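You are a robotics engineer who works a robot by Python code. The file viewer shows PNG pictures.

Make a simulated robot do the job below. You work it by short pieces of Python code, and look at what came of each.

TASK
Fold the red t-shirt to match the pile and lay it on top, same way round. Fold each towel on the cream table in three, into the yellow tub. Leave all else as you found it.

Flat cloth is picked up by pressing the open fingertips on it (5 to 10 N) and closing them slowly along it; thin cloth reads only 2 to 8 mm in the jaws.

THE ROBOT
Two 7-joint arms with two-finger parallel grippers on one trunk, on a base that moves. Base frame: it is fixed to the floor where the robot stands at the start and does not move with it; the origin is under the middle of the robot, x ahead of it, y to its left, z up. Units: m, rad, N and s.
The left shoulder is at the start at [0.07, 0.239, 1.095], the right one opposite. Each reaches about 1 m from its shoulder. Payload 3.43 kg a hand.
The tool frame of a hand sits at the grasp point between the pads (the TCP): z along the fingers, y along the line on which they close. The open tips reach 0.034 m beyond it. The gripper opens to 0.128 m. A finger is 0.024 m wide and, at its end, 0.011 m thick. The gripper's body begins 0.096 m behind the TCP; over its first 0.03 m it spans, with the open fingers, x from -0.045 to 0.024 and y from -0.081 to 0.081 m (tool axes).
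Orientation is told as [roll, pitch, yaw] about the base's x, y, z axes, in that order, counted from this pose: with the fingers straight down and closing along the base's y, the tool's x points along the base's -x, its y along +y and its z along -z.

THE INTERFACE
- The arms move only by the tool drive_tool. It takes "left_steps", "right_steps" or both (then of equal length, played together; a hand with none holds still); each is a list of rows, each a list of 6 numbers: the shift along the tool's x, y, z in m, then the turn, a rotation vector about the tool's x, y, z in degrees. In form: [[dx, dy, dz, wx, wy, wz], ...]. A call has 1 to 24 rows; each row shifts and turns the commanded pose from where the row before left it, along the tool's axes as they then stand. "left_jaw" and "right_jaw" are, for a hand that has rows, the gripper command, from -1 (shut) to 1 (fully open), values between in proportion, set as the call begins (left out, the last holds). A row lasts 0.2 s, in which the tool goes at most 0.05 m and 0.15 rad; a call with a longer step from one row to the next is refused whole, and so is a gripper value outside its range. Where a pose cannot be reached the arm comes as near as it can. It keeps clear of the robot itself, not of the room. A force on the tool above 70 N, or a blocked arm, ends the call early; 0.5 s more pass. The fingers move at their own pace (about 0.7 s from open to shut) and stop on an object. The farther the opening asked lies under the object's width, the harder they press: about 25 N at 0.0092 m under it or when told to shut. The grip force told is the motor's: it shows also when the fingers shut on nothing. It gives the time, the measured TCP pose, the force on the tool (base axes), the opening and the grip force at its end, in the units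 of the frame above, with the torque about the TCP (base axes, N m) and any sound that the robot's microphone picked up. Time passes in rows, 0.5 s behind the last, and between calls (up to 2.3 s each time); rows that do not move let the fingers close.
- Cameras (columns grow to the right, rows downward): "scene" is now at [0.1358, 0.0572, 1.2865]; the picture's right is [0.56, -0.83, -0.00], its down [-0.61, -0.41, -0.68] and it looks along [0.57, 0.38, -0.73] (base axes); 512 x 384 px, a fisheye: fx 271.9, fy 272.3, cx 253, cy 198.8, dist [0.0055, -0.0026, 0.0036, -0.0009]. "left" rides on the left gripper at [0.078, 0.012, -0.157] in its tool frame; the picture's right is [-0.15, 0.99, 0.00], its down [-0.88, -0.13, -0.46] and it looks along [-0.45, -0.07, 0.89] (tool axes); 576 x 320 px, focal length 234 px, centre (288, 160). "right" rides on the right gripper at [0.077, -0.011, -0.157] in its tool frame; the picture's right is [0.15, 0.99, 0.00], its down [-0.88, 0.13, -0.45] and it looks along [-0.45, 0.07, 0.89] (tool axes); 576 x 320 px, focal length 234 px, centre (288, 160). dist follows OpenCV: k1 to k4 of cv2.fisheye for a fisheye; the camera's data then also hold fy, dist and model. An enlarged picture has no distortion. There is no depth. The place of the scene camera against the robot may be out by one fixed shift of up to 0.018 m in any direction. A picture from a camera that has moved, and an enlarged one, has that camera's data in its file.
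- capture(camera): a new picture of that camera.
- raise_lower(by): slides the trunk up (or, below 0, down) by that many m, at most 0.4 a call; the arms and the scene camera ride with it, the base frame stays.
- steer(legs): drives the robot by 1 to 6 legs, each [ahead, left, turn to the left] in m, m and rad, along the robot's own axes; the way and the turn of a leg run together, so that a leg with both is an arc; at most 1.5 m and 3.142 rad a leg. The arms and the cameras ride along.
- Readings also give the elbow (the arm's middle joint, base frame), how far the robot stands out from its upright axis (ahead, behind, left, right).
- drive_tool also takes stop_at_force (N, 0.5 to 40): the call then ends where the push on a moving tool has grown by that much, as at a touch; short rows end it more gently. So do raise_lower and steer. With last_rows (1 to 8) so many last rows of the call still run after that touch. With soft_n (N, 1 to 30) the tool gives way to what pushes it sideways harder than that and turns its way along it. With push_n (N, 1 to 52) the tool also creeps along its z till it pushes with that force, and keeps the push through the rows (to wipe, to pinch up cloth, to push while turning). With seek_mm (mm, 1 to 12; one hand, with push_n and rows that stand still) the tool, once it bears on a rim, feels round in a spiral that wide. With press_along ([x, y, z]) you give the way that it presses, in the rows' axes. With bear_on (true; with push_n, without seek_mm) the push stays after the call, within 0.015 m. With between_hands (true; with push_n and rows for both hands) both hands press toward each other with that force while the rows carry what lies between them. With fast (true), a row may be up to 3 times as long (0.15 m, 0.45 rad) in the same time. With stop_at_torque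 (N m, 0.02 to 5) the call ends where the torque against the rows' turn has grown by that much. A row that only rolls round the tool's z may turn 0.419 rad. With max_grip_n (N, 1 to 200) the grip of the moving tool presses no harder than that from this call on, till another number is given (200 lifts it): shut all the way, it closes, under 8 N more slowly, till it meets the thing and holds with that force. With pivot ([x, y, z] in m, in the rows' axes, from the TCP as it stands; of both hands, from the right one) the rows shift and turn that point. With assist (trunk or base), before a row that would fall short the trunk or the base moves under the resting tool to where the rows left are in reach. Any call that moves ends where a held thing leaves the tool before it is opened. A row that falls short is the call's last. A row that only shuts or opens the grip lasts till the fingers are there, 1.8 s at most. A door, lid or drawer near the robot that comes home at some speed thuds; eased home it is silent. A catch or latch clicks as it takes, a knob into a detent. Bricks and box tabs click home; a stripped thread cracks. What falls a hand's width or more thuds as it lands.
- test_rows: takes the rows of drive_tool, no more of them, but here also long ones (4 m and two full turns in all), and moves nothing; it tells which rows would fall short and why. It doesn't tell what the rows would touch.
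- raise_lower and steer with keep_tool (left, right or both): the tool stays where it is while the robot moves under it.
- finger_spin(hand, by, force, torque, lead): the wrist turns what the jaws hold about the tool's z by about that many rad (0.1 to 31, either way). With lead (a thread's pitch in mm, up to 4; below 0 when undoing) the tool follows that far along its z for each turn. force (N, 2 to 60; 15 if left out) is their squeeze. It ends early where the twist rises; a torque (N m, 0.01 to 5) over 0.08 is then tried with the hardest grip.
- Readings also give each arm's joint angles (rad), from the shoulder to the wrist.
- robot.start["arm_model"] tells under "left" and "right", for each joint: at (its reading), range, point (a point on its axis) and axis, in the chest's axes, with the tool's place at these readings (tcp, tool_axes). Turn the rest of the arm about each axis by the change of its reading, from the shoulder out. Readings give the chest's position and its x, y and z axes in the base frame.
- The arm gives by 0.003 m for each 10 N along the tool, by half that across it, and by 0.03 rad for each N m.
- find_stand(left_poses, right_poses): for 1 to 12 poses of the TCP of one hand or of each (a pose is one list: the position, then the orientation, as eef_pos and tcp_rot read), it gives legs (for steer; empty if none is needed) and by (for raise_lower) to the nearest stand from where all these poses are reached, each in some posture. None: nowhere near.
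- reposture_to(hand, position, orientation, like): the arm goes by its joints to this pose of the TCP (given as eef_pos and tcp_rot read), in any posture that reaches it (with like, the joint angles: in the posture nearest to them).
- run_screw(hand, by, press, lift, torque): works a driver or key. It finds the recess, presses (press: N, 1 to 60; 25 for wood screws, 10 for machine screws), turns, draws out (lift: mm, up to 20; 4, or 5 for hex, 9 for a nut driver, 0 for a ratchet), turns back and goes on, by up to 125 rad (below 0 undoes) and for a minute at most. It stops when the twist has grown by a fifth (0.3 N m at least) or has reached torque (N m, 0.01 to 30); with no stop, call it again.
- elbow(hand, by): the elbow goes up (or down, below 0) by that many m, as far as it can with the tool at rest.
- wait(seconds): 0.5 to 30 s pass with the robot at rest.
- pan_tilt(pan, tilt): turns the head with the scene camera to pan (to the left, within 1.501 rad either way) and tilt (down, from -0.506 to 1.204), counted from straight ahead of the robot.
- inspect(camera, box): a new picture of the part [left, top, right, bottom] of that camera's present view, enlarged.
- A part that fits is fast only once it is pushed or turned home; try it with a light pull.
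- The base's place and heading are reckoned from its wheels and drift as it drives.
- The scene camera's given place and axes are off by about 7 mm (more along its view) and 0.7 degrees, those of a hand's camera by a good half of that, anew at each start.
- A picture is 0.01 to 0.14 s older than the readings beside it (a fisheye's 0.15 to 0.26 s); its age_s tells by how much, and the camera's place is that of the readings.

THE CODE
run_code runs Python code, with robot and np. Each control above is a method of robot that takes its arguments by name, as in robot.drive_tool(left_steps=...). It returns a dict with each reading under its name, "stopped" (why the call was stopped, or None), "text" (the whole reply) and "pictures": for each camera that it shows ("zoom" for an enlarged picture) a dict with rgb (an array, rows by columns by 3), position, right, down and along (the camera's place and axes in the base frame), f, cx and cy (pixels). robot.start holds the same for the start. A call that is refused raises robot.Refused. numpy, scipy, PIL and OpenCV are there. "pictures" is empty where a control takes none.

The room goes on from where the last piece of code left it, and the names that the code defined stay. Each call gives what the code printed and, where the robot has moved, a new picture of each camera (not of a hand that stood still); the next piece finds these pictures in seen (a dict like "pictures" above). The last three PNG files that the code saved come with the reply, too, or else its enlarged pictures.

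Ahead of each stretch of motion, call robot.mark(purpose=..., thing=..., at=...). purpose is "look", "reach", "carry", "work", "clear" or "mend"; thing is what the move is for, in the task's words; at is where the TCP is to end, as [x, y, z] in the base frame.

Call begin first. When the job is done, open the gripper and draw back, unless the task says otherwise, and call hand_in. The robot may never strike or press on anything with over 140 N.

Request:
begin()

```text
The code runs in /workdir/runs/start0.
t: 0.0
left_eef_pos: [0.4784, 0.5221, 0.9938]
left_tcp_rot: [0.0, 0.0, 0.0]
left_wrist_force: [0.0, 0.0, 0.0]
left_torque: [0.0, 0.0, 0.0]
left_grip_width: 0.128
left_grasp_force: 0.2
left_joint angles: [2.36, 1.346, -2.121, 1.874, 1.791, -1.733, 0.501]
left_elbow: [0.169, 0.651, 1.171]
right_eef_pos: [0.4423, 0.0208, 0.9825]
right_tcp_rot: [-0.002, 0.0, -0.002]
right_wrist_force: [0.0, 0.0, 0.0]
right_torque: [0.0, 0.0, 0.0]
right_grip_width: 0.128
right_grasp_force: 0.1
right_joint angles: [1.756, 0.248, -1.412, 2.026, 1.82, -1.672, 1.806]
right_elbow: [0.485, -0.313, 1.178]
trunk travel left (down, up): [-0.575, 0.365]
robot x, y, heading: [-0.001, 0.0007, 0.001]
stands out: [0.56, 0.3, 0.73, 0.38]
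chest position: [0.0038, 0.0021, 1.0949]
chest axes: [[1.0, 0.0, -0.0035], [0.0, 1.0, -0.0019], [0.0035, 0.0019, 1.0]]
head pan, tilt: [0.592, 0.813]
at 0 s; pictures: scene, right, left
```

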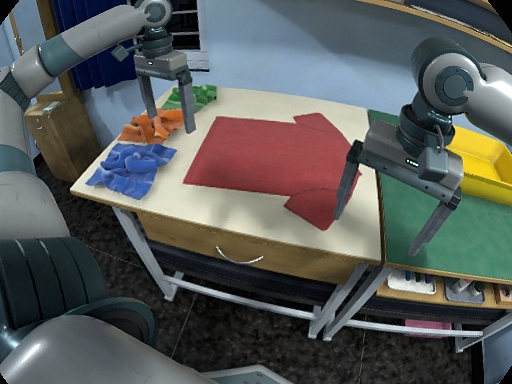

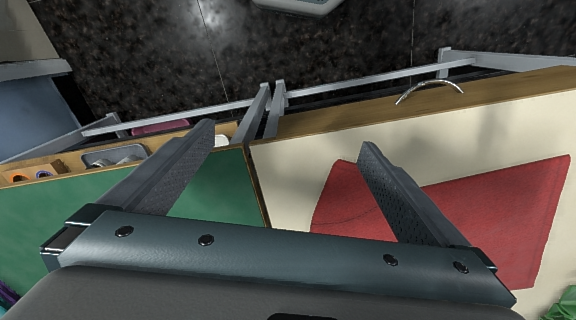

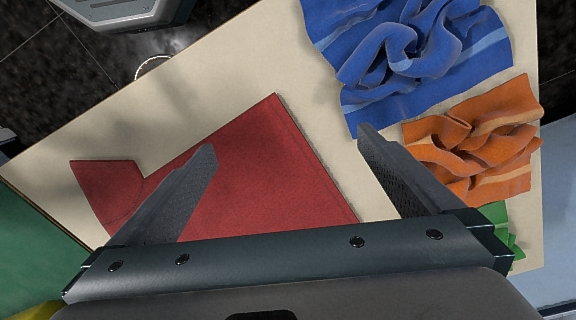

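```python
import json
from PIL import Image
s=robot.start
for k,v in s.items():
    if k not in('pictures','text'): print(k, v)
for c,p in s['pictures'].items():
    print(c,{k:(v if k!='rgb' else v.shape) for k,v in p.items()})
im=Image.fromarray(s['pictures']['scene']['rgb']); im.resize((1536,1152),Image.LANCZOS).save('s0.png')
```

```text
stopped None
t 0.0
left_eef_pos [0.4784, 0.5221, 0.9938]
left_tcp_rot [0.0, 0.0, 0.0]
left_wrist_force [0.0, 0.0, 0.0]
left_torque [0.0, 0.0, 0.0]
left_grip_width 0.128
left_grasp_force 0.2
left_joint angles [2.36, 1.346, -2.121, 1.874, 1.791, -1.733, 0.501]
left_elbow [0.169, 0.651, 1.171]
right_eef_pos [0.4423, 0.0208, 0.9825]
right_tcp_rot [-0.002, 0.0, -0.002]
right_wrist_force [0.0, 0.0, 0.0]
right_torque [0.0, 0.0, 0.0]
right_grip_width 0.128
right_grasp_force 0.1
right_joint angles [1.756, 0.248, -1.412, 2.026, 1.82, -1.672, 1.806]
right_elbow [0.485, -0.313, 1.178]
trunk travel left (down, up) [-0.575, 0.365]
robot x, y, heading [-0.001, 0.0007, 0.001]
stands out [0.56, 0.3, 0.73, 0.38]
chest position [0.0038, 0.0021, 1.0949]
chest axes [[1.0, 0.0, -0.0035], [0.0, 1.0, -0.0019], [0.0035, 0.0019, 1.0]]
head pan, tilt [0.592, 0.813]
arm_model {'left': {'at': [2.36021, 1.34513, -2.12092, 1.87501, 1.79036, -1.73329, 0.50108], 'range': [[-1.15192, 2.96706], [-0.40143, 2.56563], [-2.56563, 2.56563], [0.03491, 2.51327], [-2.86234, 2.86234], [-2.00713, 2.00713], [-3.00197, 3.00197]], 'point': [[0.0662, 0.1612, 0.0009], [0.0662, 0.2373, 0.0011], [0.0864, 0.3625, 0.0218], [0.1646, 0.6485, 0.0775], [0.272, 0.6259, 0.1026], [0.4699, 0.5173, 0.1406], [0.4703, 0.5175, 0.0856]], 'axis': [[0.0, -1.0, -0.0019], [-0.7124, -0.0014, 0.7018], [-0.157, -0.9743, -0.1613], [0.2498, 0.1188, -0.961], [-0.8646, 0.4743, -0.1661], [-0.48, -0.8773, -0.0066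], [-0.0069, -0.0037, 1.0]], 'slides': [False, False, False, False, False, False, False], 'tcp': [0.4715, 0.5182, -0.0954], 'tool_axes': [[-1.0, -0.0004, -0.0069], [-0.0004, 1.0, 0.0037], [0.0069, 0.0037, -1.0]]}, 'right': {'at': [1.75632, 0.24819, -1.41249, 2.02563, 1.82055, -1.67237, 1.80659], 'range': [[-1.15192, 2.96706], [-0.40143, 2.56563], [-2.56563, 2.56563], [0.03491, 2.51327], [-2.86234, 2.86234], [-2.00713, 2.00713], [-3.00197, 3.00197]], 'point': [[0.0662, -0.1654, 0.0003], [0.0662, -0.2416, 0.0001], [0.1886, -0.2732, 0.0235], [0.4809, -0.3157, 0.0846], [0.4869, -0.205, 0.1038], [0.434, 0.0165, 0.1271], [0.4344, 0.0166, 0.0721]], 'axis': [[0.0, -1.0, -0.0019], [0.1879, 0.0019, -0.9822], [0.9521, -0.2459, 0.1817], [-0.2236, -0.1548, 0.9623], [-0.231, 0.9676, 0.1019], [0.9728, 0.2316, 0.0064], [0.0061, 0.0021, -1.0]], 'slides': [False, False, False, False, False, False, False], 'tcp': [0.4355, 0.017, -0.1089], 'tool_axes': [[-1.0, 0.0021, -0.006], [0.0021, 1.0, 0.0021], [0.0061, 0.0021, -1.0]]}}
scene {'position': array([0.1358, 0.0572, 1.2865]), 'right': array([ 5.575e-01, -8.302e-01, -3.000e-04]), 'down': array([-0.6052, -0.4062, -0.6847]), 'along': array([ 0.5683,  0.3819, -0.7288]), 'f': 271.9, 'cx': 253.0, 'cy': 198.8, 'fy': 272.3, 'dist': array([ 0.0055, -0.0026,  0.0036, -0.0009]), 'model': 'fisheye', 'age_s': 0.209, 'rgb': (384, 512, 3)}
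right {'position': array([0.3653, 0.0102, 1.1393]), 'right': array([-0.1441,  0.9895, -0.0013]), 'down': array([0.8822, 0.1291, 0.4527]), 'along': array([ 0.4482,  0.0641, -0.8916]), 'f': 233.9, 'cx': 288.0, 'cy': 160.0, 'age_s': 0.044, 'rgb': (320, 576, 3)}
left {'position': array([0.4006, 0.5332, 1.1506]), 'right': array([ 1.459e-01,  9.893e-01, -4.000e-04]), 'down': array([ 0.8816, -0.1299,  0.4538]), 'along': array([ 0.4488, -0.0665, -0.8911]), 'f': 233.9, 'cx': 288.0, 'cy': 160.0, 'age_s': 0.048, 'rgb': (320, 576, 3)}
at 0 s; pictures: s0.png
```

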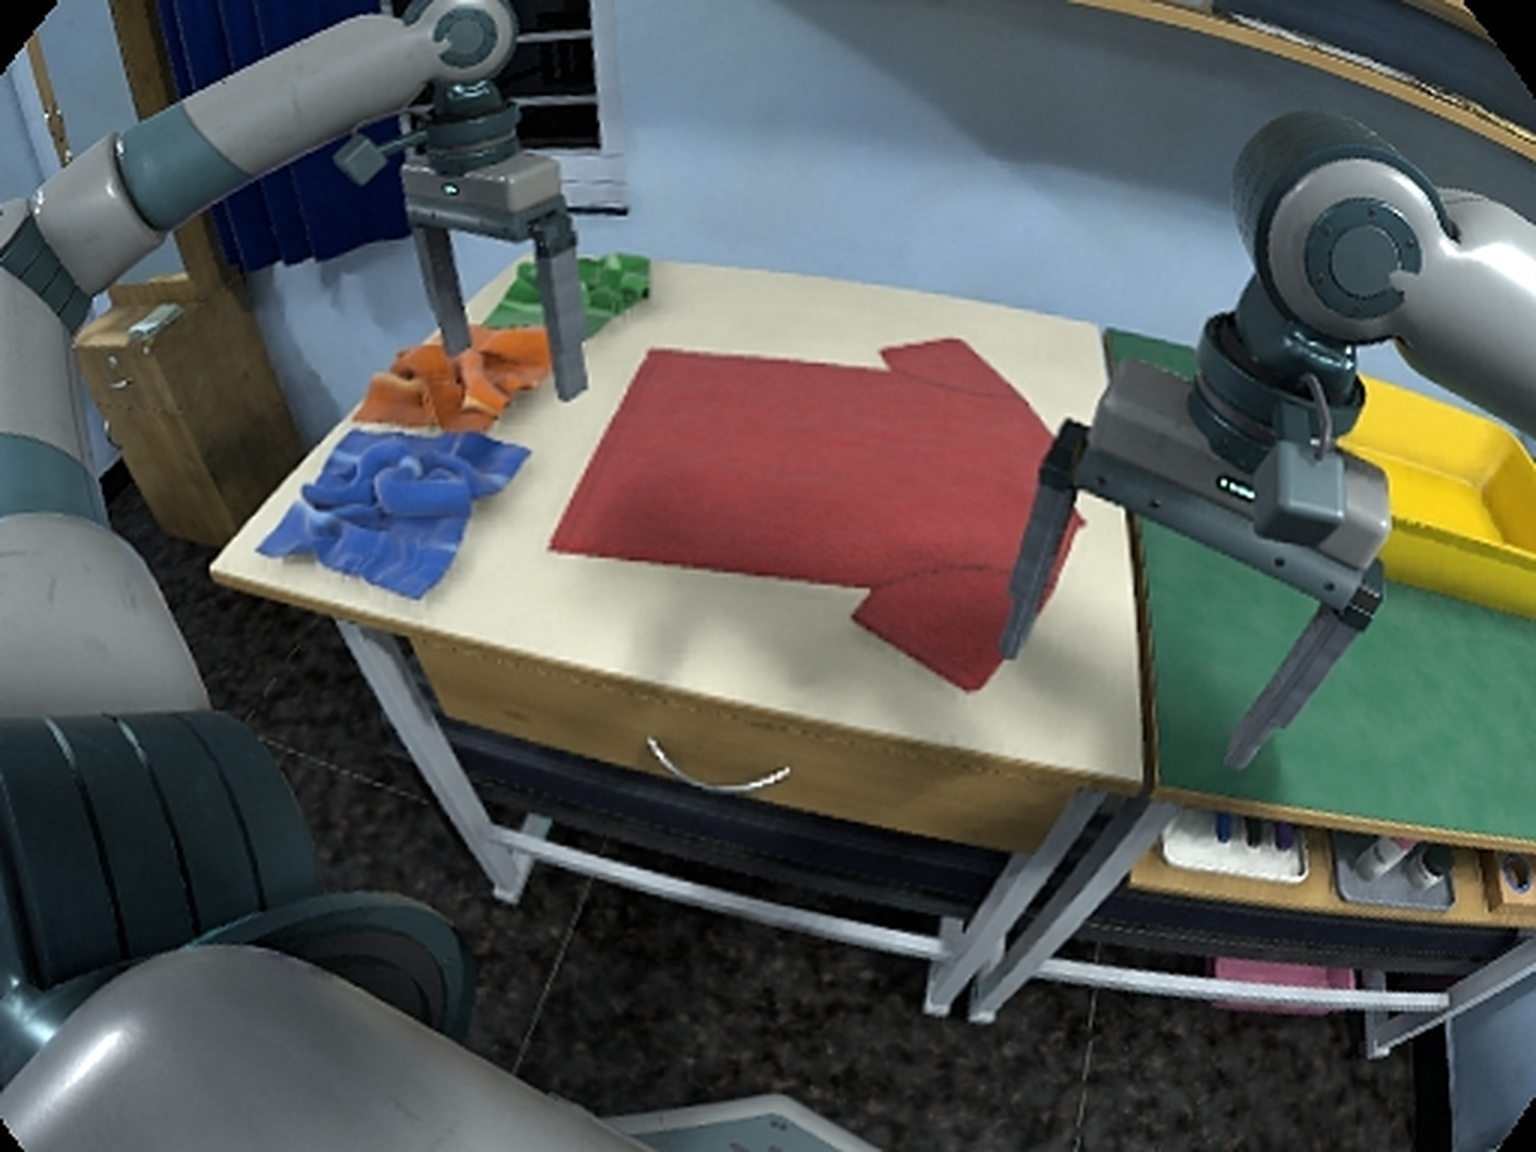

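```python
P0=dict(robot.start['pictures'])
robot.mark(purpose="look", thing="the pile and the yellow tub", at=[0.4423,0.0208,0.9825])
r=robot.pan_tilt(pan=-0.45,tilt=0.75)
print(r['text'])
p=r['pictures'].get('scene') or robot.capture(camera='scene')['pictures']['scene']
P1=p
Image.fromarray(p['rgb']).resize((1536,1152),Image.LANCZOS).save('s1.png')
```

```text
t: 1.7
left_eef_pos: [0.4785, 0.5219, 0.994]
left_tcp_rot: [-0.002, 0.002, 0.0]
left_wrist_force: [-0.4, 0.0, -0.3]
left_torque: [-0.01, -0.06, 0.0]
left_grip_width: 0.128
left_grasp_force: 0.1
left_joint angles: [2.36, 1.344, -2.121, 1.874, 1.792, -1.733, 0.501]
left_elbow: [0.169, 0.651, 1.171]
right_eef_pos: [0.4425, 0.0213, 0.9827]
right_tcp_rot: [-0.003, 0.002, -0.002]
right_wrist_force: [-0.1, 0.0, -0.1]
right_torque: [0.0, -0.02, 0.0]
right_grip_width: 0.128
right_grasp_force: 0.1
right_joint angles: [1.758, 0.246, -1.412, 2.023, 1.822, -1.674, 1.805]
right_elbow: [0.485, -0.313, 1.179]
trunk travel left (down, up): [-0.575, 0.365]
robot x, y, heading: [-0.001, 0.0007, 0.001]
stands out: [0.56, 0.3, 0.73, 0.38]
chest position: [0.0038, 0.0021, 1.0949]
chest axes: [[1.0, 0.0, -0.0035], [0.0, 1.0, -0.0019], [0.0035, 0.0019, 1.0]]
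head pan, tilt: [-0.449, 0.75]
at 2 s; pictures: scene, s1.png
```

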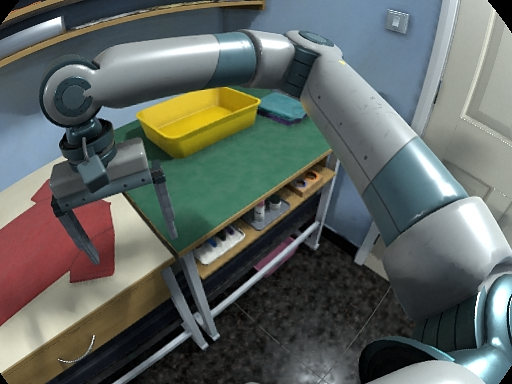

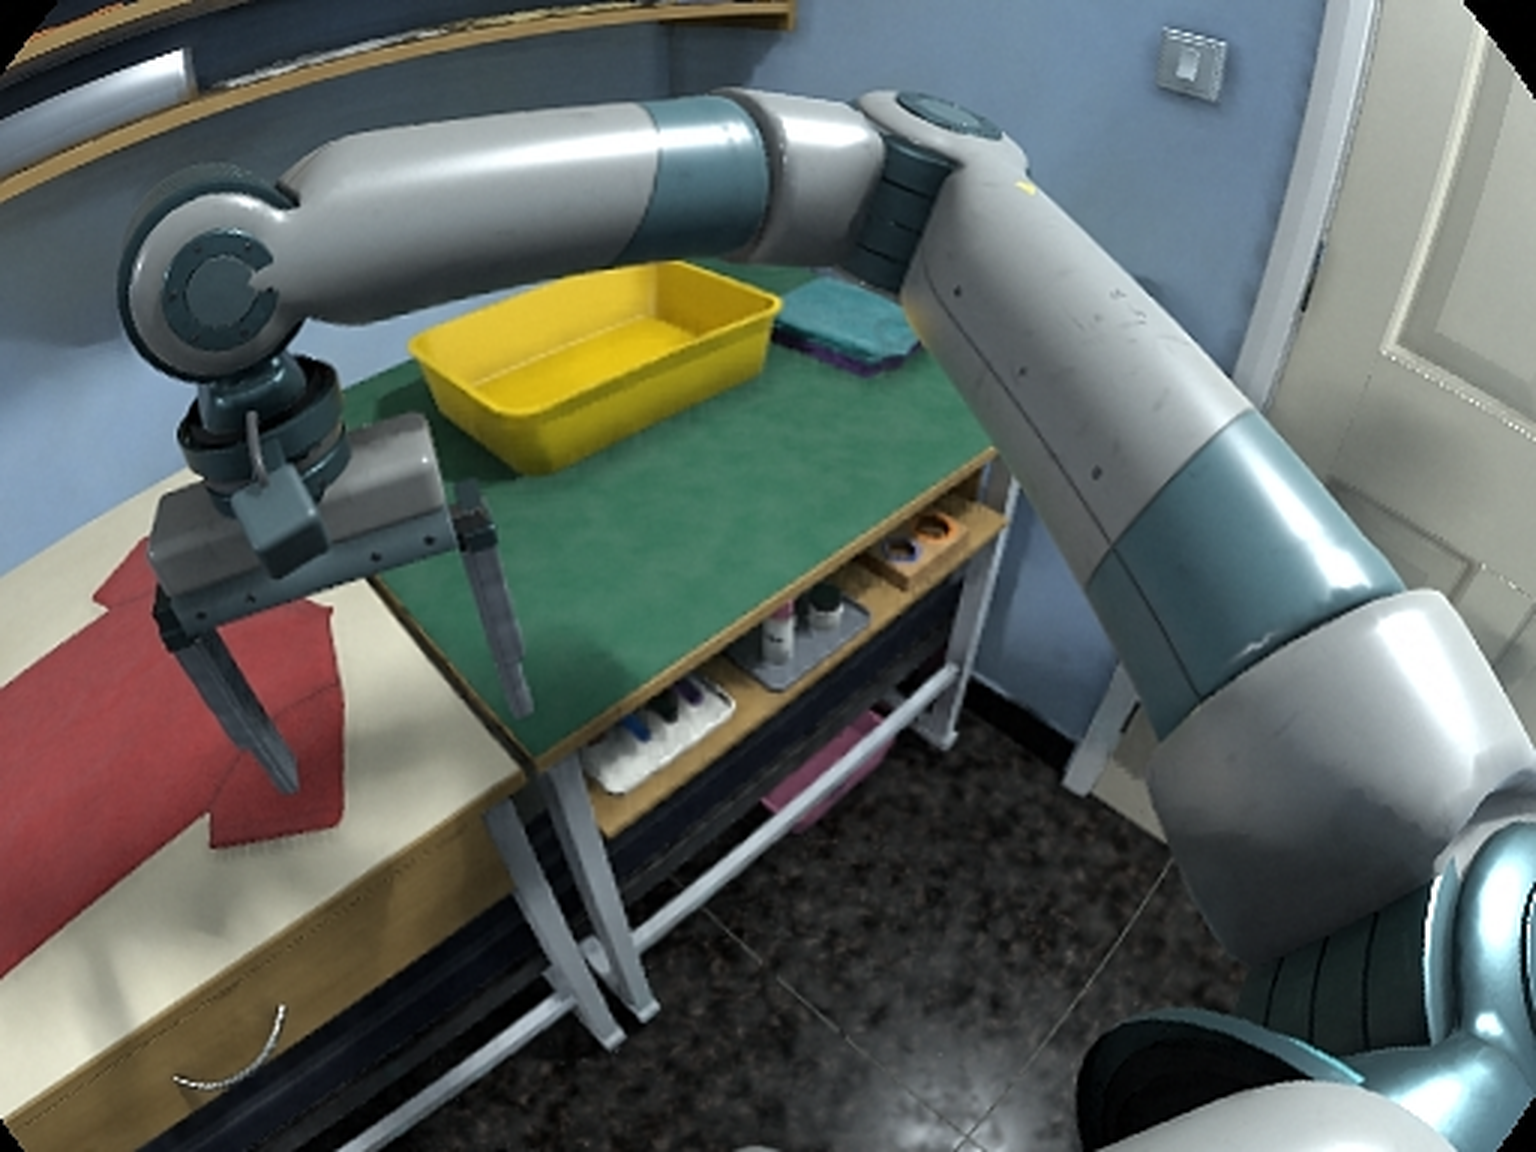

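```python
r=robot.inspect(camera='scene',box=[245,75,325,135]); Z1=r['pictures']['zoom']
print({k:(v if k!='rgb' else v.shape) for k,v in Z1.items()})
print({k:(v if k!='rgb' else v.shape) for k,v in P1.items()})
r=robot.inspect(camera='scene',box=[120,60,320,190]); Z2=r['pictures']['zoom']
```

```text
{'position': array([ 0.1463, -0.0418,  1.2928]), 'right': array([-0.4344, -0.9007,  0.0032]), 'down': array([-0.617 ,  0.2949, -0.7296]), 'along': array([ 0.6562, -0.3189, -0.6839]), 'f': 1582.3, 'cx': 50.1, 'cy': 841.0, 'age_s': 0.193, 'rgb': (512, 512, 3)}
{'position': array([ 0.1463, -0.0418,  1.2928]), 'right': array([-0.4344, -0.9007,  0.0032]), 'down': array([-0.617 ,  0.2949, -0.7296]), 'along': array([ 0.6562, -0.3189, -0.6839]), 'f': 271.9, 'cx': 253.0, 'cy': 198.8, 'fy': 272.3, 'dist': array([ 0.0055, -0.0026,  0.0036, -0.0009]), 'model': 'fisheye', 'age_s': 0.193, 'rgb': (384, 512, 3)}
at 2 s; pictures: 005_zoom.png, 006_zoom.png
```

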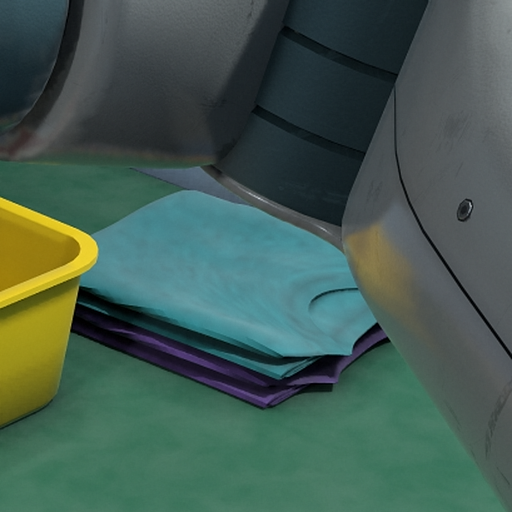

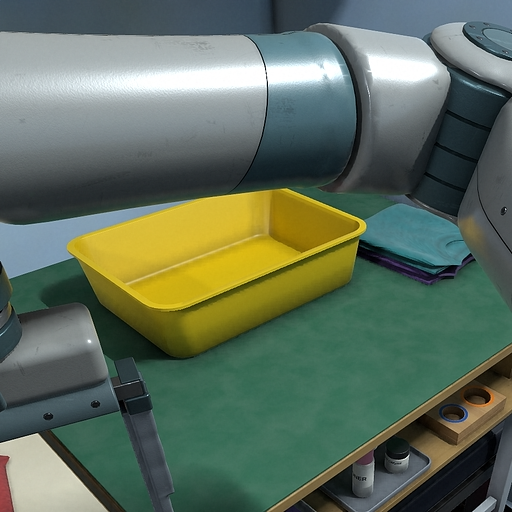

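```python
import cv2
from scipy.spatial.transform import Rotation as Rot
def ray(p,u,v):
    x=(u-p['cx'])/p['f']; y=(v-p['cy'])/p.get('fy',p['f'])
    if p.get('model')=='fisheye':
        td=np.hypot(x,y); k=p['dist']; t=td
        for _ in range(10):
            t=td/(1+k[0]*t**2+k[1]*t**4+k[2]*t**6+k[3]*t**8)
        d=np.array([x/td*np.sin(t),y/td*np.sin(t),np.cos(t)]) if td>1e-9 else np.array([0,0,1.])
    else: d=np.array([x,y,1.]); d/=np.linalg.norm(d)
    return d[0]*np.array(p['right'])+d[1]*np.array(p['down'])+d[2]*np.array(p['along'])
def onz(p,u,v,z):
    d=ray(p,u,v); o=np.array(p['position']); return o+d*(z-o[2])/d[2]
def proj(p,X):
    X=np.asarray(X,float); D=X-np.array(p['position'])
    x=D@np.array(p['right']); y=D@np.array(p['down']); z=D@np.array(p['along'])
    if p.get('model')=='fisheye':
        r=np.hypot(x,y)+1e-12; t=np.arctan2(r,z); k=p['dist']
        td=t*(1+k[0]*t**2+k[1]*t**4+k[2]*t**6+k[3]*t**8)
        return np.stack([p['cx']+p['f']*td*x/r,p['cy']+p['fy']*td*y/r],-1)
    z=np.where(z>1e-3,z,1e-3)
    return np.stack([p['cx']+p['f']*x/z,p['cy']+p['f']*y/z],-1)
def tri(obs):
    A=np.zeros((3,3)); b=np.zeros(3)
    for p,u,v in obs:
        d=ray(p,u,v); M=np.eye(3)-np.outer(d,d); A+=M; b+=M@np.array(p['position'])
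    X=np.linalg.solve(A,b)
    return X,[round(float(np.linalg.norm(np.cross(X-np.array(p['position']),ray(p,u,v)))),4) for p,u,v in obs]
for c in ('left','right'):
    Image.fromarray(P0[c]['rgb']).resize((1728,960),Image.LANCZOS).save(f'{c}0.png')
S=P0['scene'];L=P0['left'];R=P0['right']
print('hem near',tri([(S,550/3,548/3),(L,276,93),(R,570,154)]))
print('sleeve near low',tri([(S,852/3,617/3),(L,135,161),(P1,211/3,847/3)]))
print('sleeve near top',tri([(S,973/3,691/3),(L,69,160),(R,337,160),(P1,342/3,822/3)]))
print('table corner',tri([(S,1143/3,780/3),(R,249,146),(P1,524/3,770/3)]))
```

```text
hem near (array([0.466472  , 0.50538715, 0.78689697]), [0.0043, 0.0015, 0.0046])
sleeve near low (array([0.54981368, 0.24015084, 0.7884934 ]), [0.0027, 0.0036, 0.006])
sleeve near top (array([0.53410683, 0.12134274, 0.78556356]), [0.0037, 0.0057, 0.0041, 0.0075])
table corner (array([ 0.52478716, -0.02881393,  0.7946363 ]), [0.0047, 0.0026, 0.0041])
at 2 s; pictures: left0.png, right0.png
```

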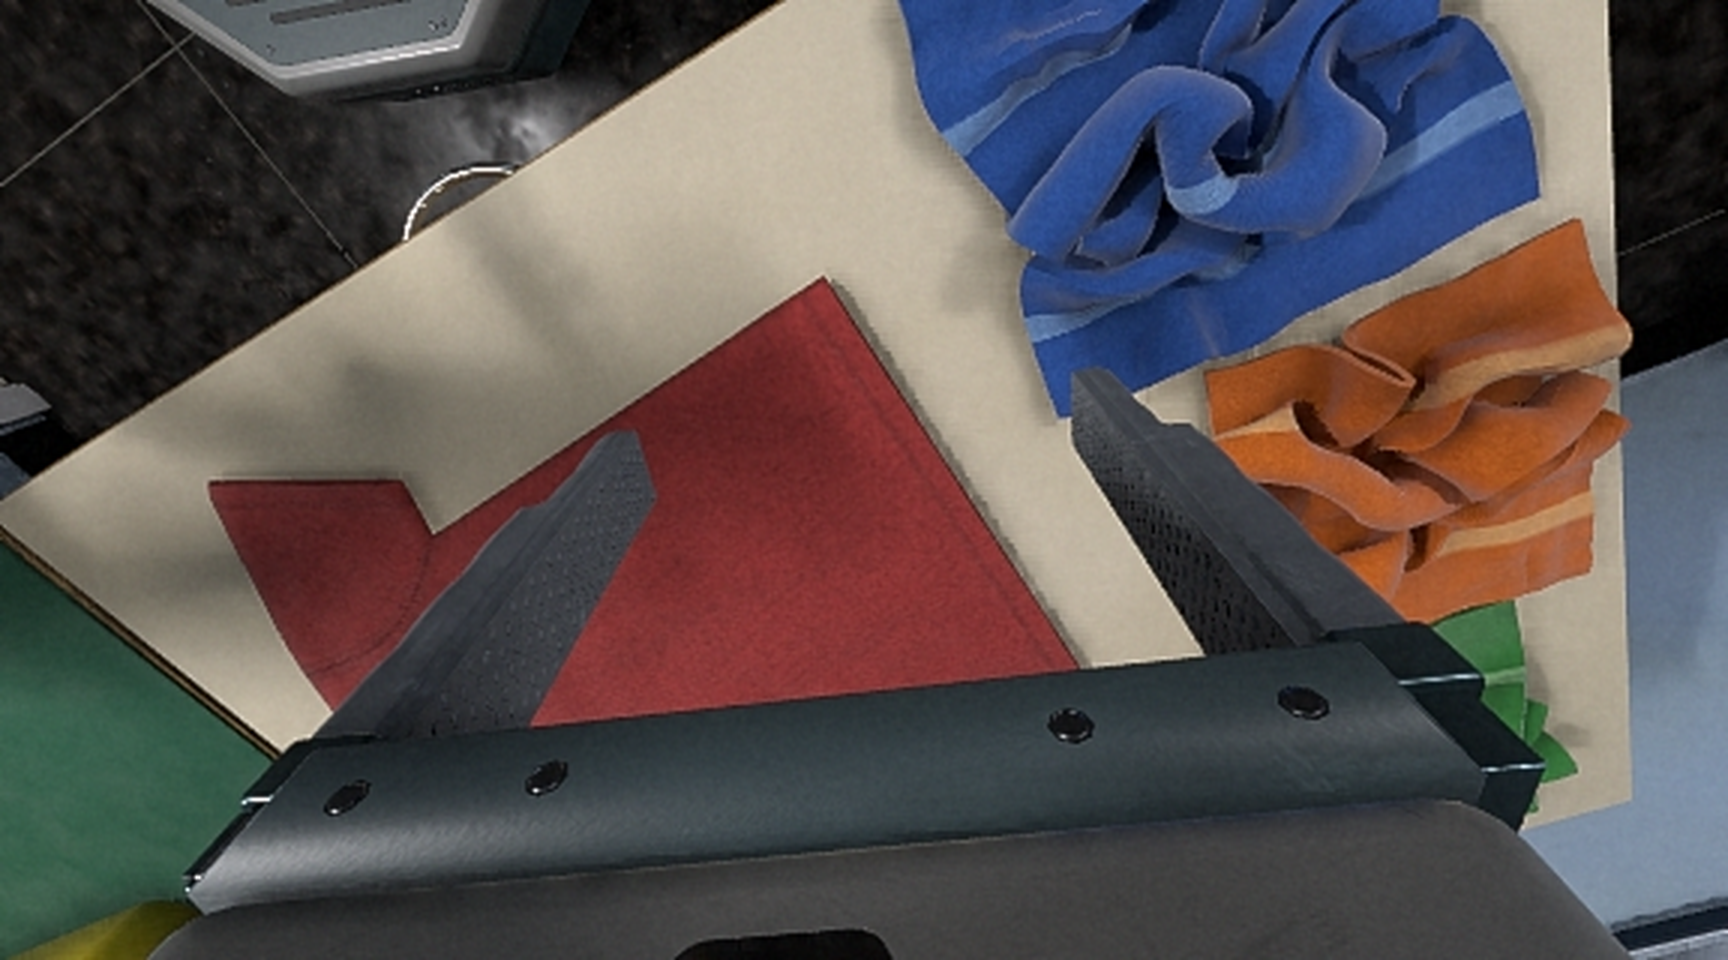

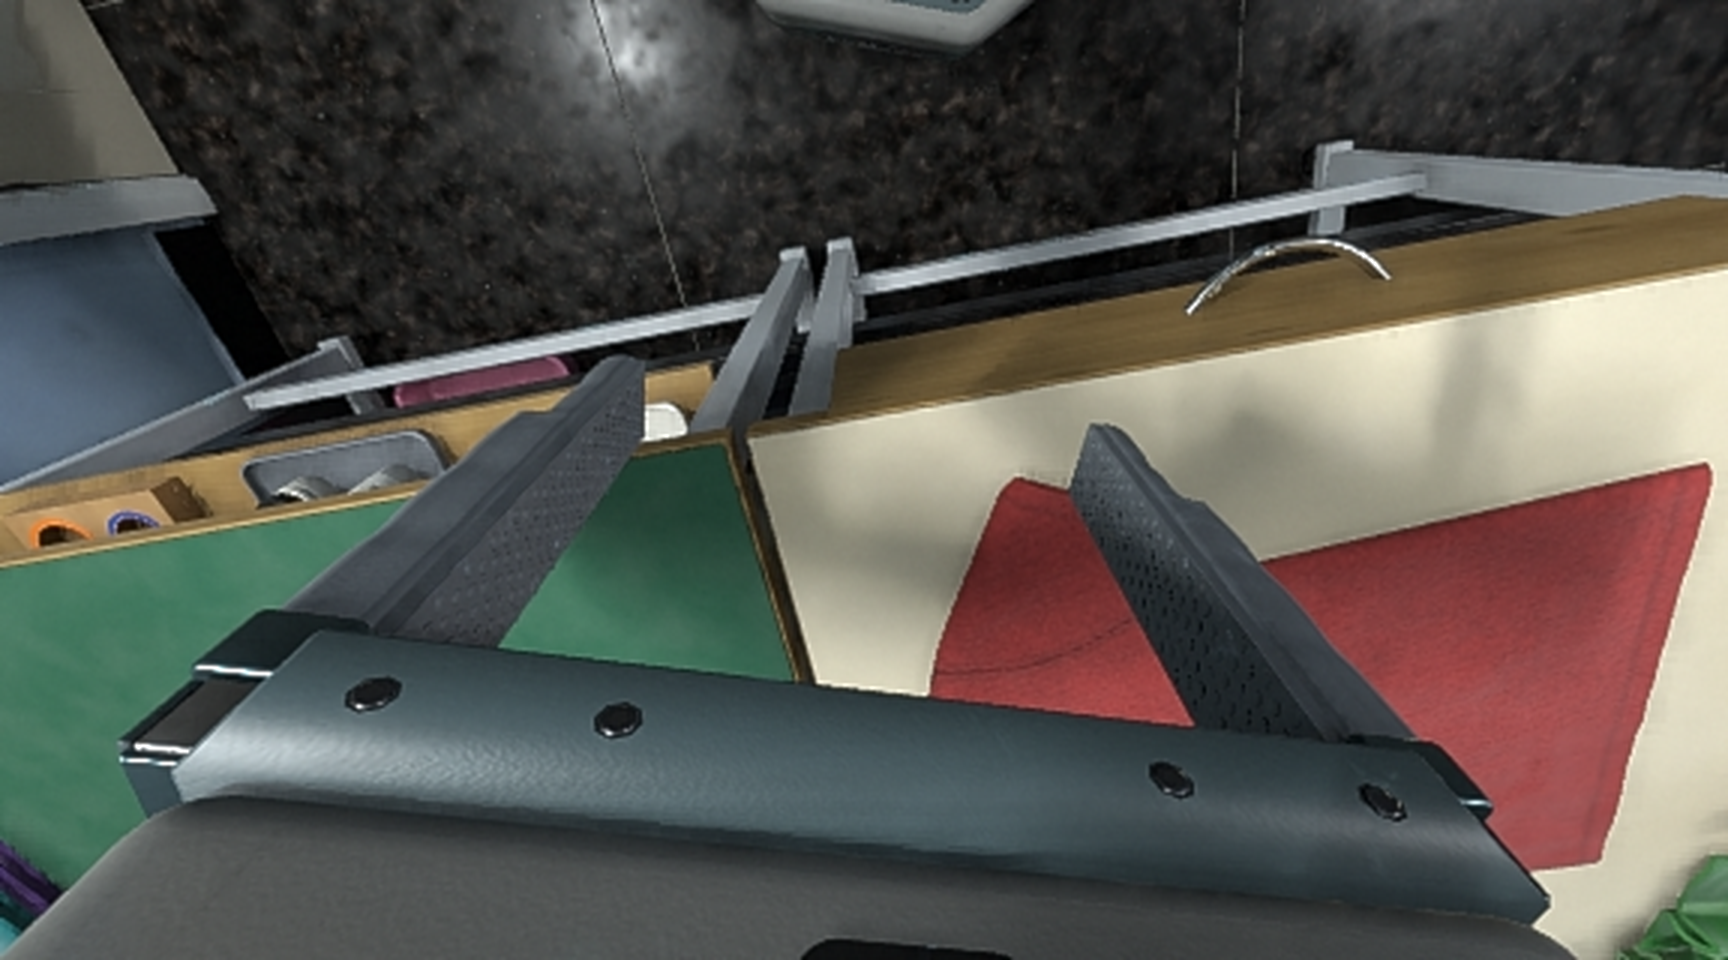

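```python
from PIL import ImageDraw
def ortho(p,org,ang,ur,vr,z,res=0.001,grid=0.05,name=None):
    # frame: a=ahead (up in the picture), l=left; org xy, ang heading
    A=np.array([np.cos(ang),np.sin(ang),0]); Lf=np.array([-np.sin(ang),np.cos(ang),0])
    a=np.arange(ur[1],ur[0],-res); l=np.arange(vr[1],vr[0],-res)
    aa,ll=np.meshgrid(a,l,indexing='ij')
    X=np.array([org[0],org[1],z])+aa[...,None]*A+ll[...,None]*Lf
    uv=proj(p,X).astype(np.float32)
    im=cv2.remap(p['rgb'],uv[...,0],uv[...,1],cv2.INTER_CUBIC)
    if name is None: return im
    I=Image.fromarray(im); d=ImageDraw.Draw(I,'RGBA')
    if grid:
        for g in np.arange(np.ceil(ur[0]/grid)*grid,ur[1],grid):
            y=(ur[1]-g)/res; d.line([(0,y),(I.size[0],y)],fill=(255,255,255,60)); d.text((2,y-10),f'{g:.2f}',fill=(255,255,0))
        for g in np.arange(np.ceil(vr[0]/grid)*grid,vr[1],grid):
            x=(vr[1]-g)/res; d.line([(x,0),(x,I.size[1])],fill=(255,255,255,60)); d.text((x+2,2),f'{g:.2f}',fill=(255,255,0))
    I.save(name); return im
ZT=0.785
ortho(S,(0,0),0,(0.1,1.4),(-0.2,1.2),ZT,grid=0.1,name='o0.png');
ortho(P1,(0,0),0,(0.3,1.6),(-1.0,0.4),ZT,grid=0.1,name='o1.png');
for n,(u,v) in dict(fl=(212,568),fr=(1143,780),br=(1098,324),bl=(535,253)).items(): print(n,onz(S,u/3,v/3,ZT))
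for n,(u,v) in dict(gl=(535,762),gr=(995,450)).items(): print(n,onz(P1,u/3,v/3,ZT))
```

```text
fl [0.24465173 0.81280253 0.785     ]
fr [ 0.53073947 -0.02566989  0.785     ]
br [1.23759234 0.21537552 0.785     ]
bl [0.9573072  1.04609659 0.785     ]
gl [ 0.53998824 -0.04148337  0.785     ]
gr [ 0.74091587 -0.64043209  0.785     ]
at 2 s; pictures: o0.png, o1.png
```

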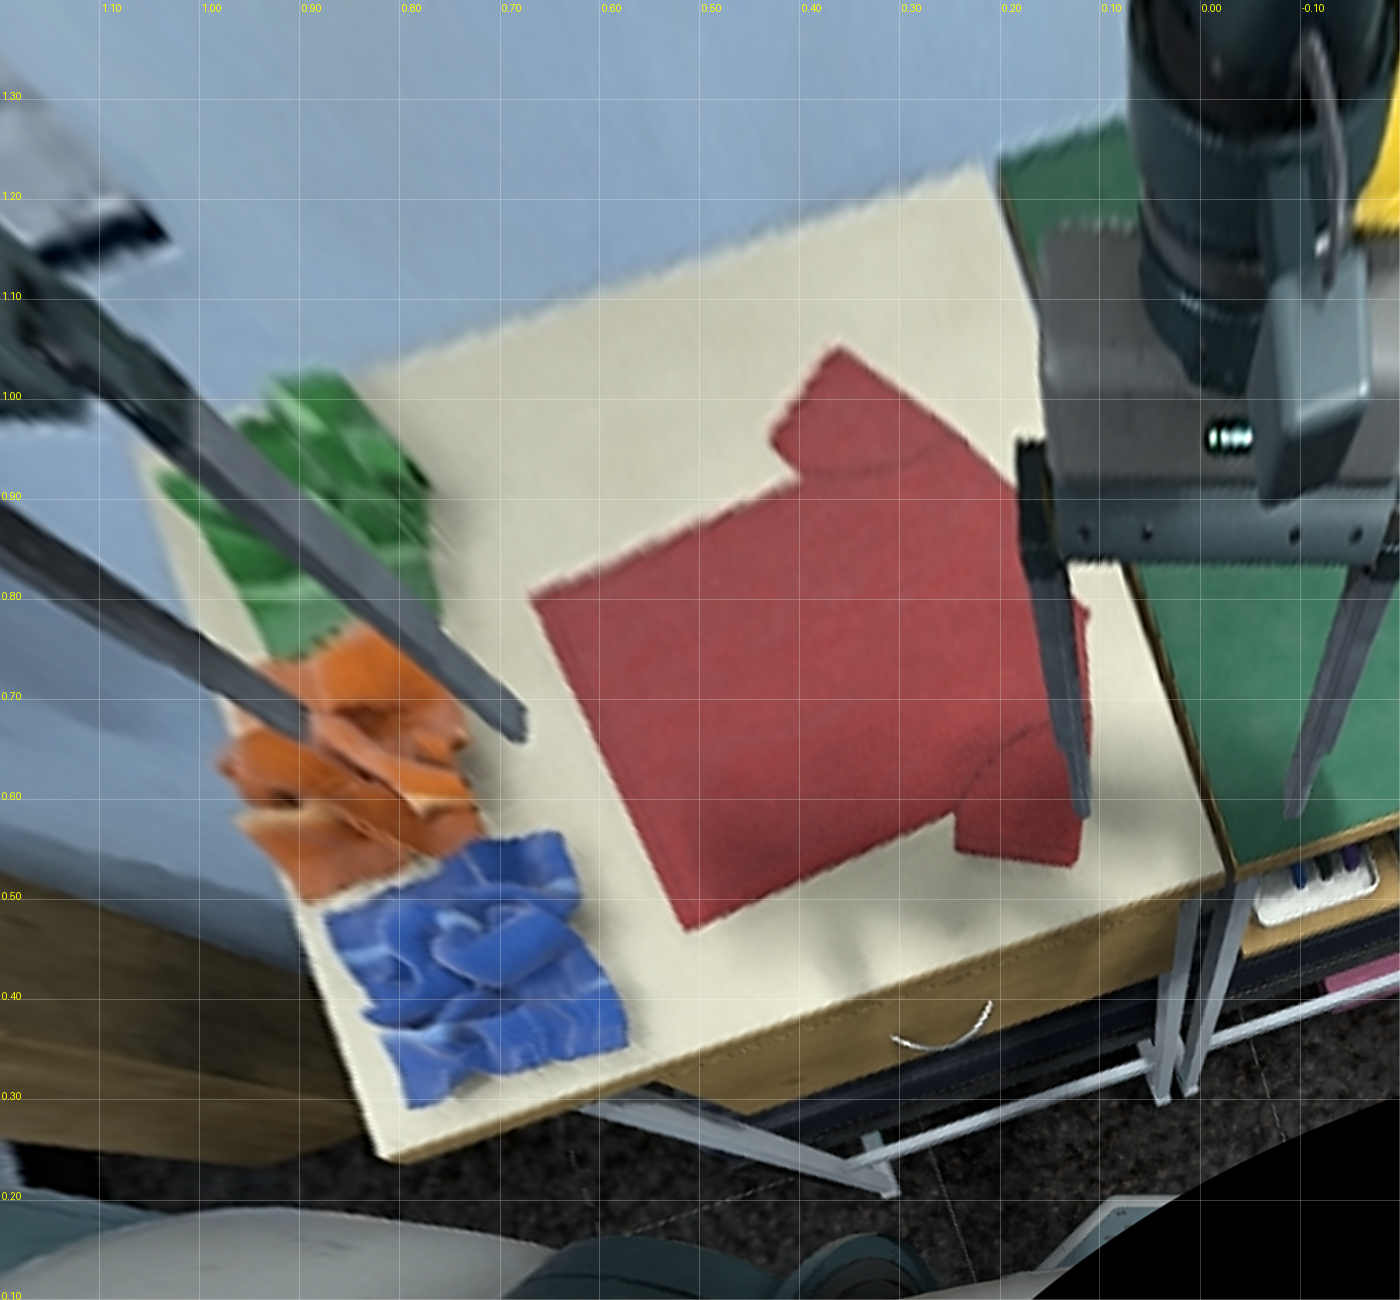

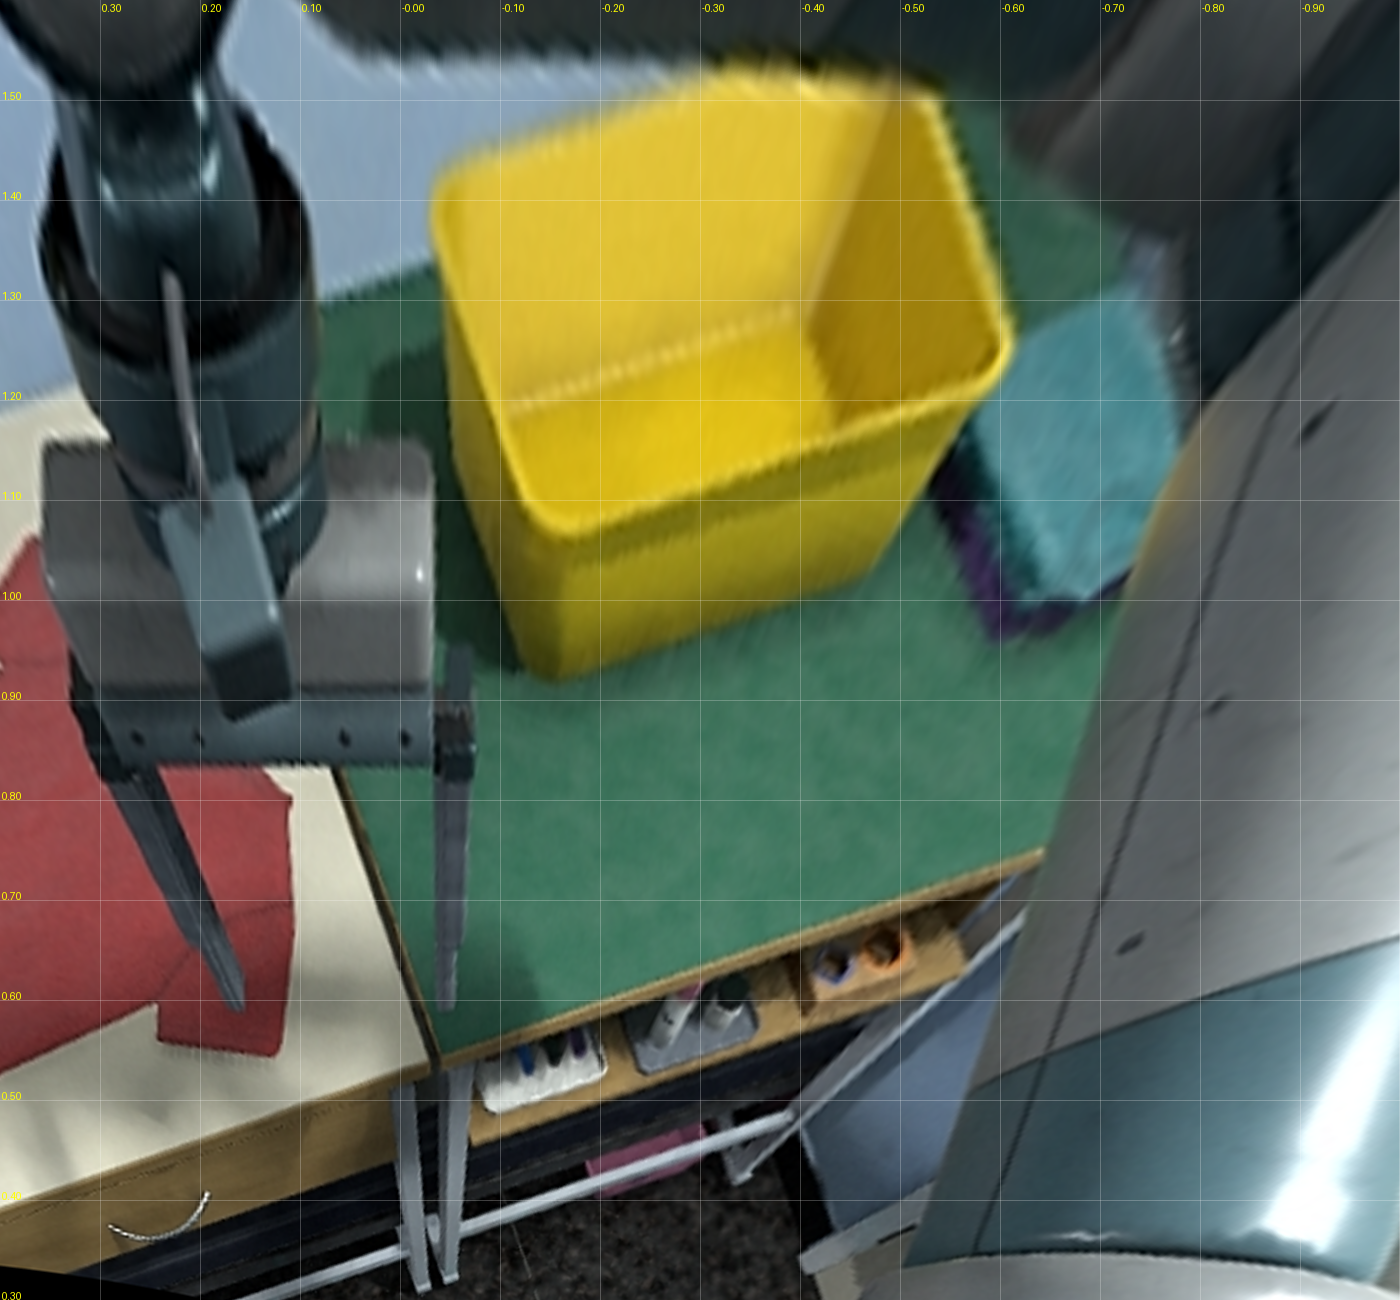

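```python
TO=np.array([0.5307,-0.0257]); TA=0.329
def toT(X):
    d=np.asarray(X,float)[:2]-TO
    o=[d@[np.cos(TA),np.sin(TA)], d@[-np.sin(TA),np.cos(TA)]]
    return np.array(o+list(X[2:3]))
def frT(T):
    x=TO+T[0]*np.array([np.cos(TA),np.sin(TA)])+T[1]*np.array([-np.sin(TA),np.cos(TA)])
    return np.array(list(x)+list(T[2:3]))
np.set_printoptions(precision=4,suppress=True,linewidth=160)
print('foot L',toT(onz(S,508/3,902/3,0)),'foot R',toT(onz(S,938/3,1016/3,0)),toT(onz(P1,615/3,1050/3,0)), 'green R', toT(onz(P1,945/3,750/3,0)))
X,e=tri([(S,940/3,950/3),(R,858/3,285/3),(P1,575/3,1000/3)]);print('bar',toT(X),e)
X,e=tri([(S,730/3,790/3),(R,1310/3,241/3),(L,450/3,170/3)]);print('handle',toT(X),e)
print('base front', onz(R,960/3,50/3,0.2),onz(R,760/3,10/3,0.2),onz(L,285/3,88/3,0.2),onz(L,470/3,60/3,0.2), onz(S,780/3,1097/3,0.2))
print(tri([(R,965/3,42/3),(L,285/3,80/3),(S,780/3,1099/3)]))
print('door foot',toT(onz(P1,1075/3,795/3,0)),toT(onz(P1,975/3,715/3,0)))
print('robot',toT([0,0]))
for z in (0.785,0.81,0.825):
    ortho(Z1,TO,TA,(0.1,0.65),(-1.1,-0.6),z,res=0.0006,name=f'pile{z}.png');
```

```text
foot L [0.0224 0.7474 0.    ] foot R [0.0212 0.0143 0.    ] [0.0292 0.0273 0.    ] green R [ 0.0364 -0.8137 -0.    ]
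bar [0.0332 0.0506 0.2614] [0.0157, 0.007, 0.0116]
handle [-0.0319  0.3313  0.6946] [0.0151, 0.0085, 0.0081]
base front [0.2752 0.1069 0.2   ] [ 0.2699 -0.1227  0.2   ] [ 0.2643 -0.1399  0.2   ] [0.2691 0.0882 0.2   ] [0.2797 0.1223 0.2   ]
(array([0.2795, 0.0854, 0.4887]), [0.0182, 0.0264, 0.0436])
door foot [-0.224  -0.9056 -0.    ] [ 0.0441 -0.9299  0.    ]
robot [-0.4939  0.1958]
at 2 s; pictures: pile0.785.png, pile0.81.png, pile0.825.png
```

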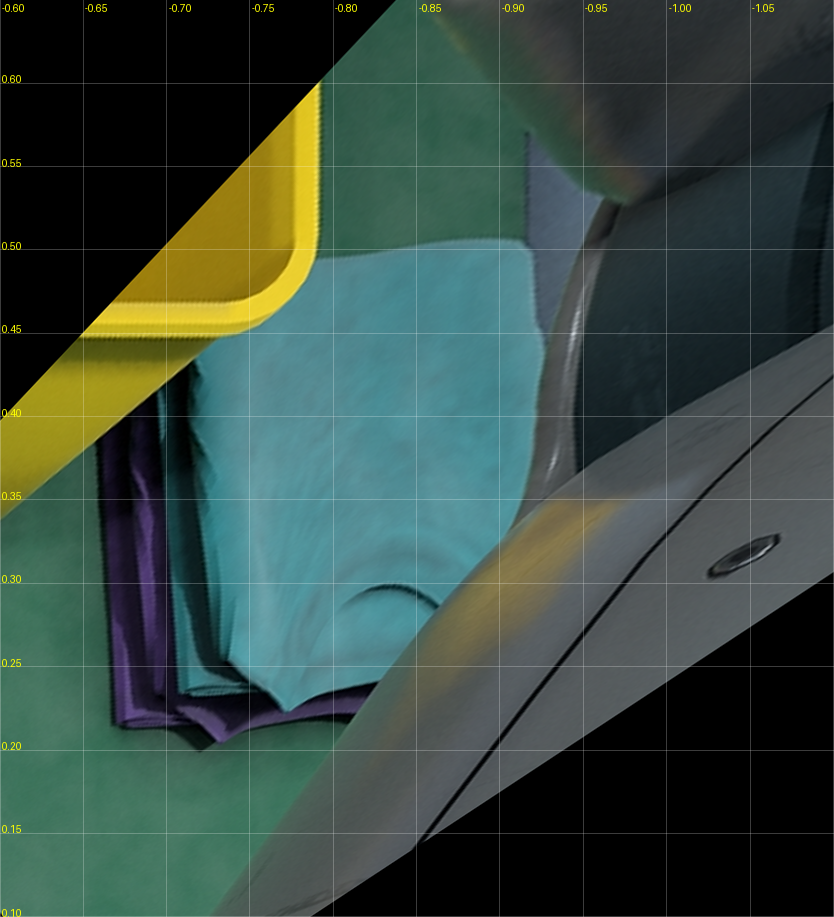

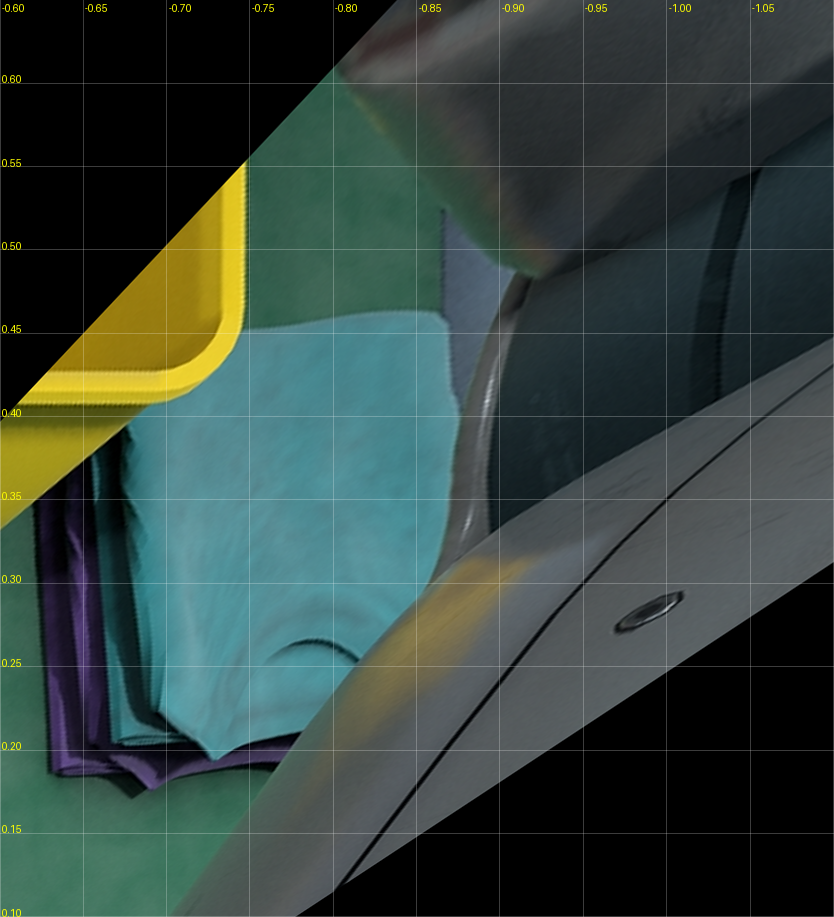

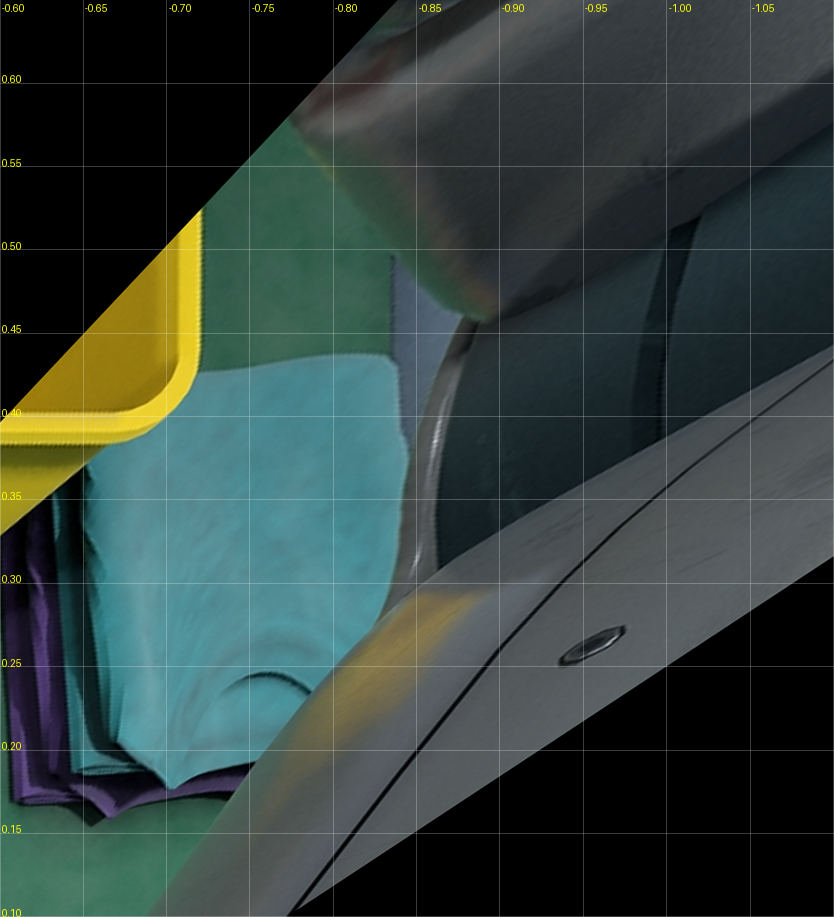

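```python
ortho(S,TO,TA,(-0.05,0.8),(-0.05,0.95),ZT,res=0.0008,name='o0.png');
for n,(u,v) in dict(d1=(160,535),d2=(215,548),d3=(310,460),skirt=(120,470)).items(): print(n,toT(onz(S,u/3,v/3,0)))
for n,(u,v) in dict(hemN=(550,548),hemF=(651,349),pitN=(869,589),slNlow=(852,617),slNtop=(973,691),pitF=(889,371),slFlow=(880,350),slFtop=(959,338),neckN=(1085,521)).items(): print(n,toT(onz(S,u/3,v/3,ZT+0.003)))
for n,(u,v) in dict(hemN=(826,278),pitN=(435,533),slNlow=(403,483),slNtop=(208,483)).items(): print('L',n,toT(onz(L,u/3,v/3,ZT+0.003)))
for n,(u,v) in dict(hemN=(1711,463),hemF=(1601,860),slNtop=(1015,477)).items(): print('R',n,toT(onz(R,u/3,v/3,ZT+0.003)))
r=robot.inspect(camera='scene',box=[0,160,140,300]); Z3=r['pictures']['zoom']
Image.fromarray(Z3['rgb']).resize((1024,1024),Image.LANCZOS).save('z3.png')
```

```text
d1 [0.6051 2.2668 0.    ]
d2 [0.6103 2.0016 0.    ]
d3 [1.0099 1.9454 0.    ]
skirt [0.826  2.7723 0.    ]
hemN [0.1143 0.527  0.788 ]
hemF [0.4749 0.565  0.788 ]
pitN [0.1379 0.2395 0.788 ]
slNlow [0.1027 0.2477 0.788 ]
slNtop [0.0513 0.1414 0.788 ]
pitF [0.4989 0.2738 0.788 ]
slFlow [0.5465 0.2915 0.788 ]
slFtop [0.6134 0.1969 0.788 ]
neckN [0.2855 0.046  0.788 ]
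L hemN [0.1108 0.5217 0.788 ]
L pitN [0.135  0.2398 0.788 ]
L slNlow [0.1007 0.2472 0.788 ]
L slNtop [0.0488 0.1463 0.788 ]
R hemN [0.1057 0.5173 0.788 ]
R hemF [0.4582 0.5538 0.788 ]
R slNtop [0.044  0.1378 0.788 ]
at 2 s; pictures: o0.png, z3.png
```

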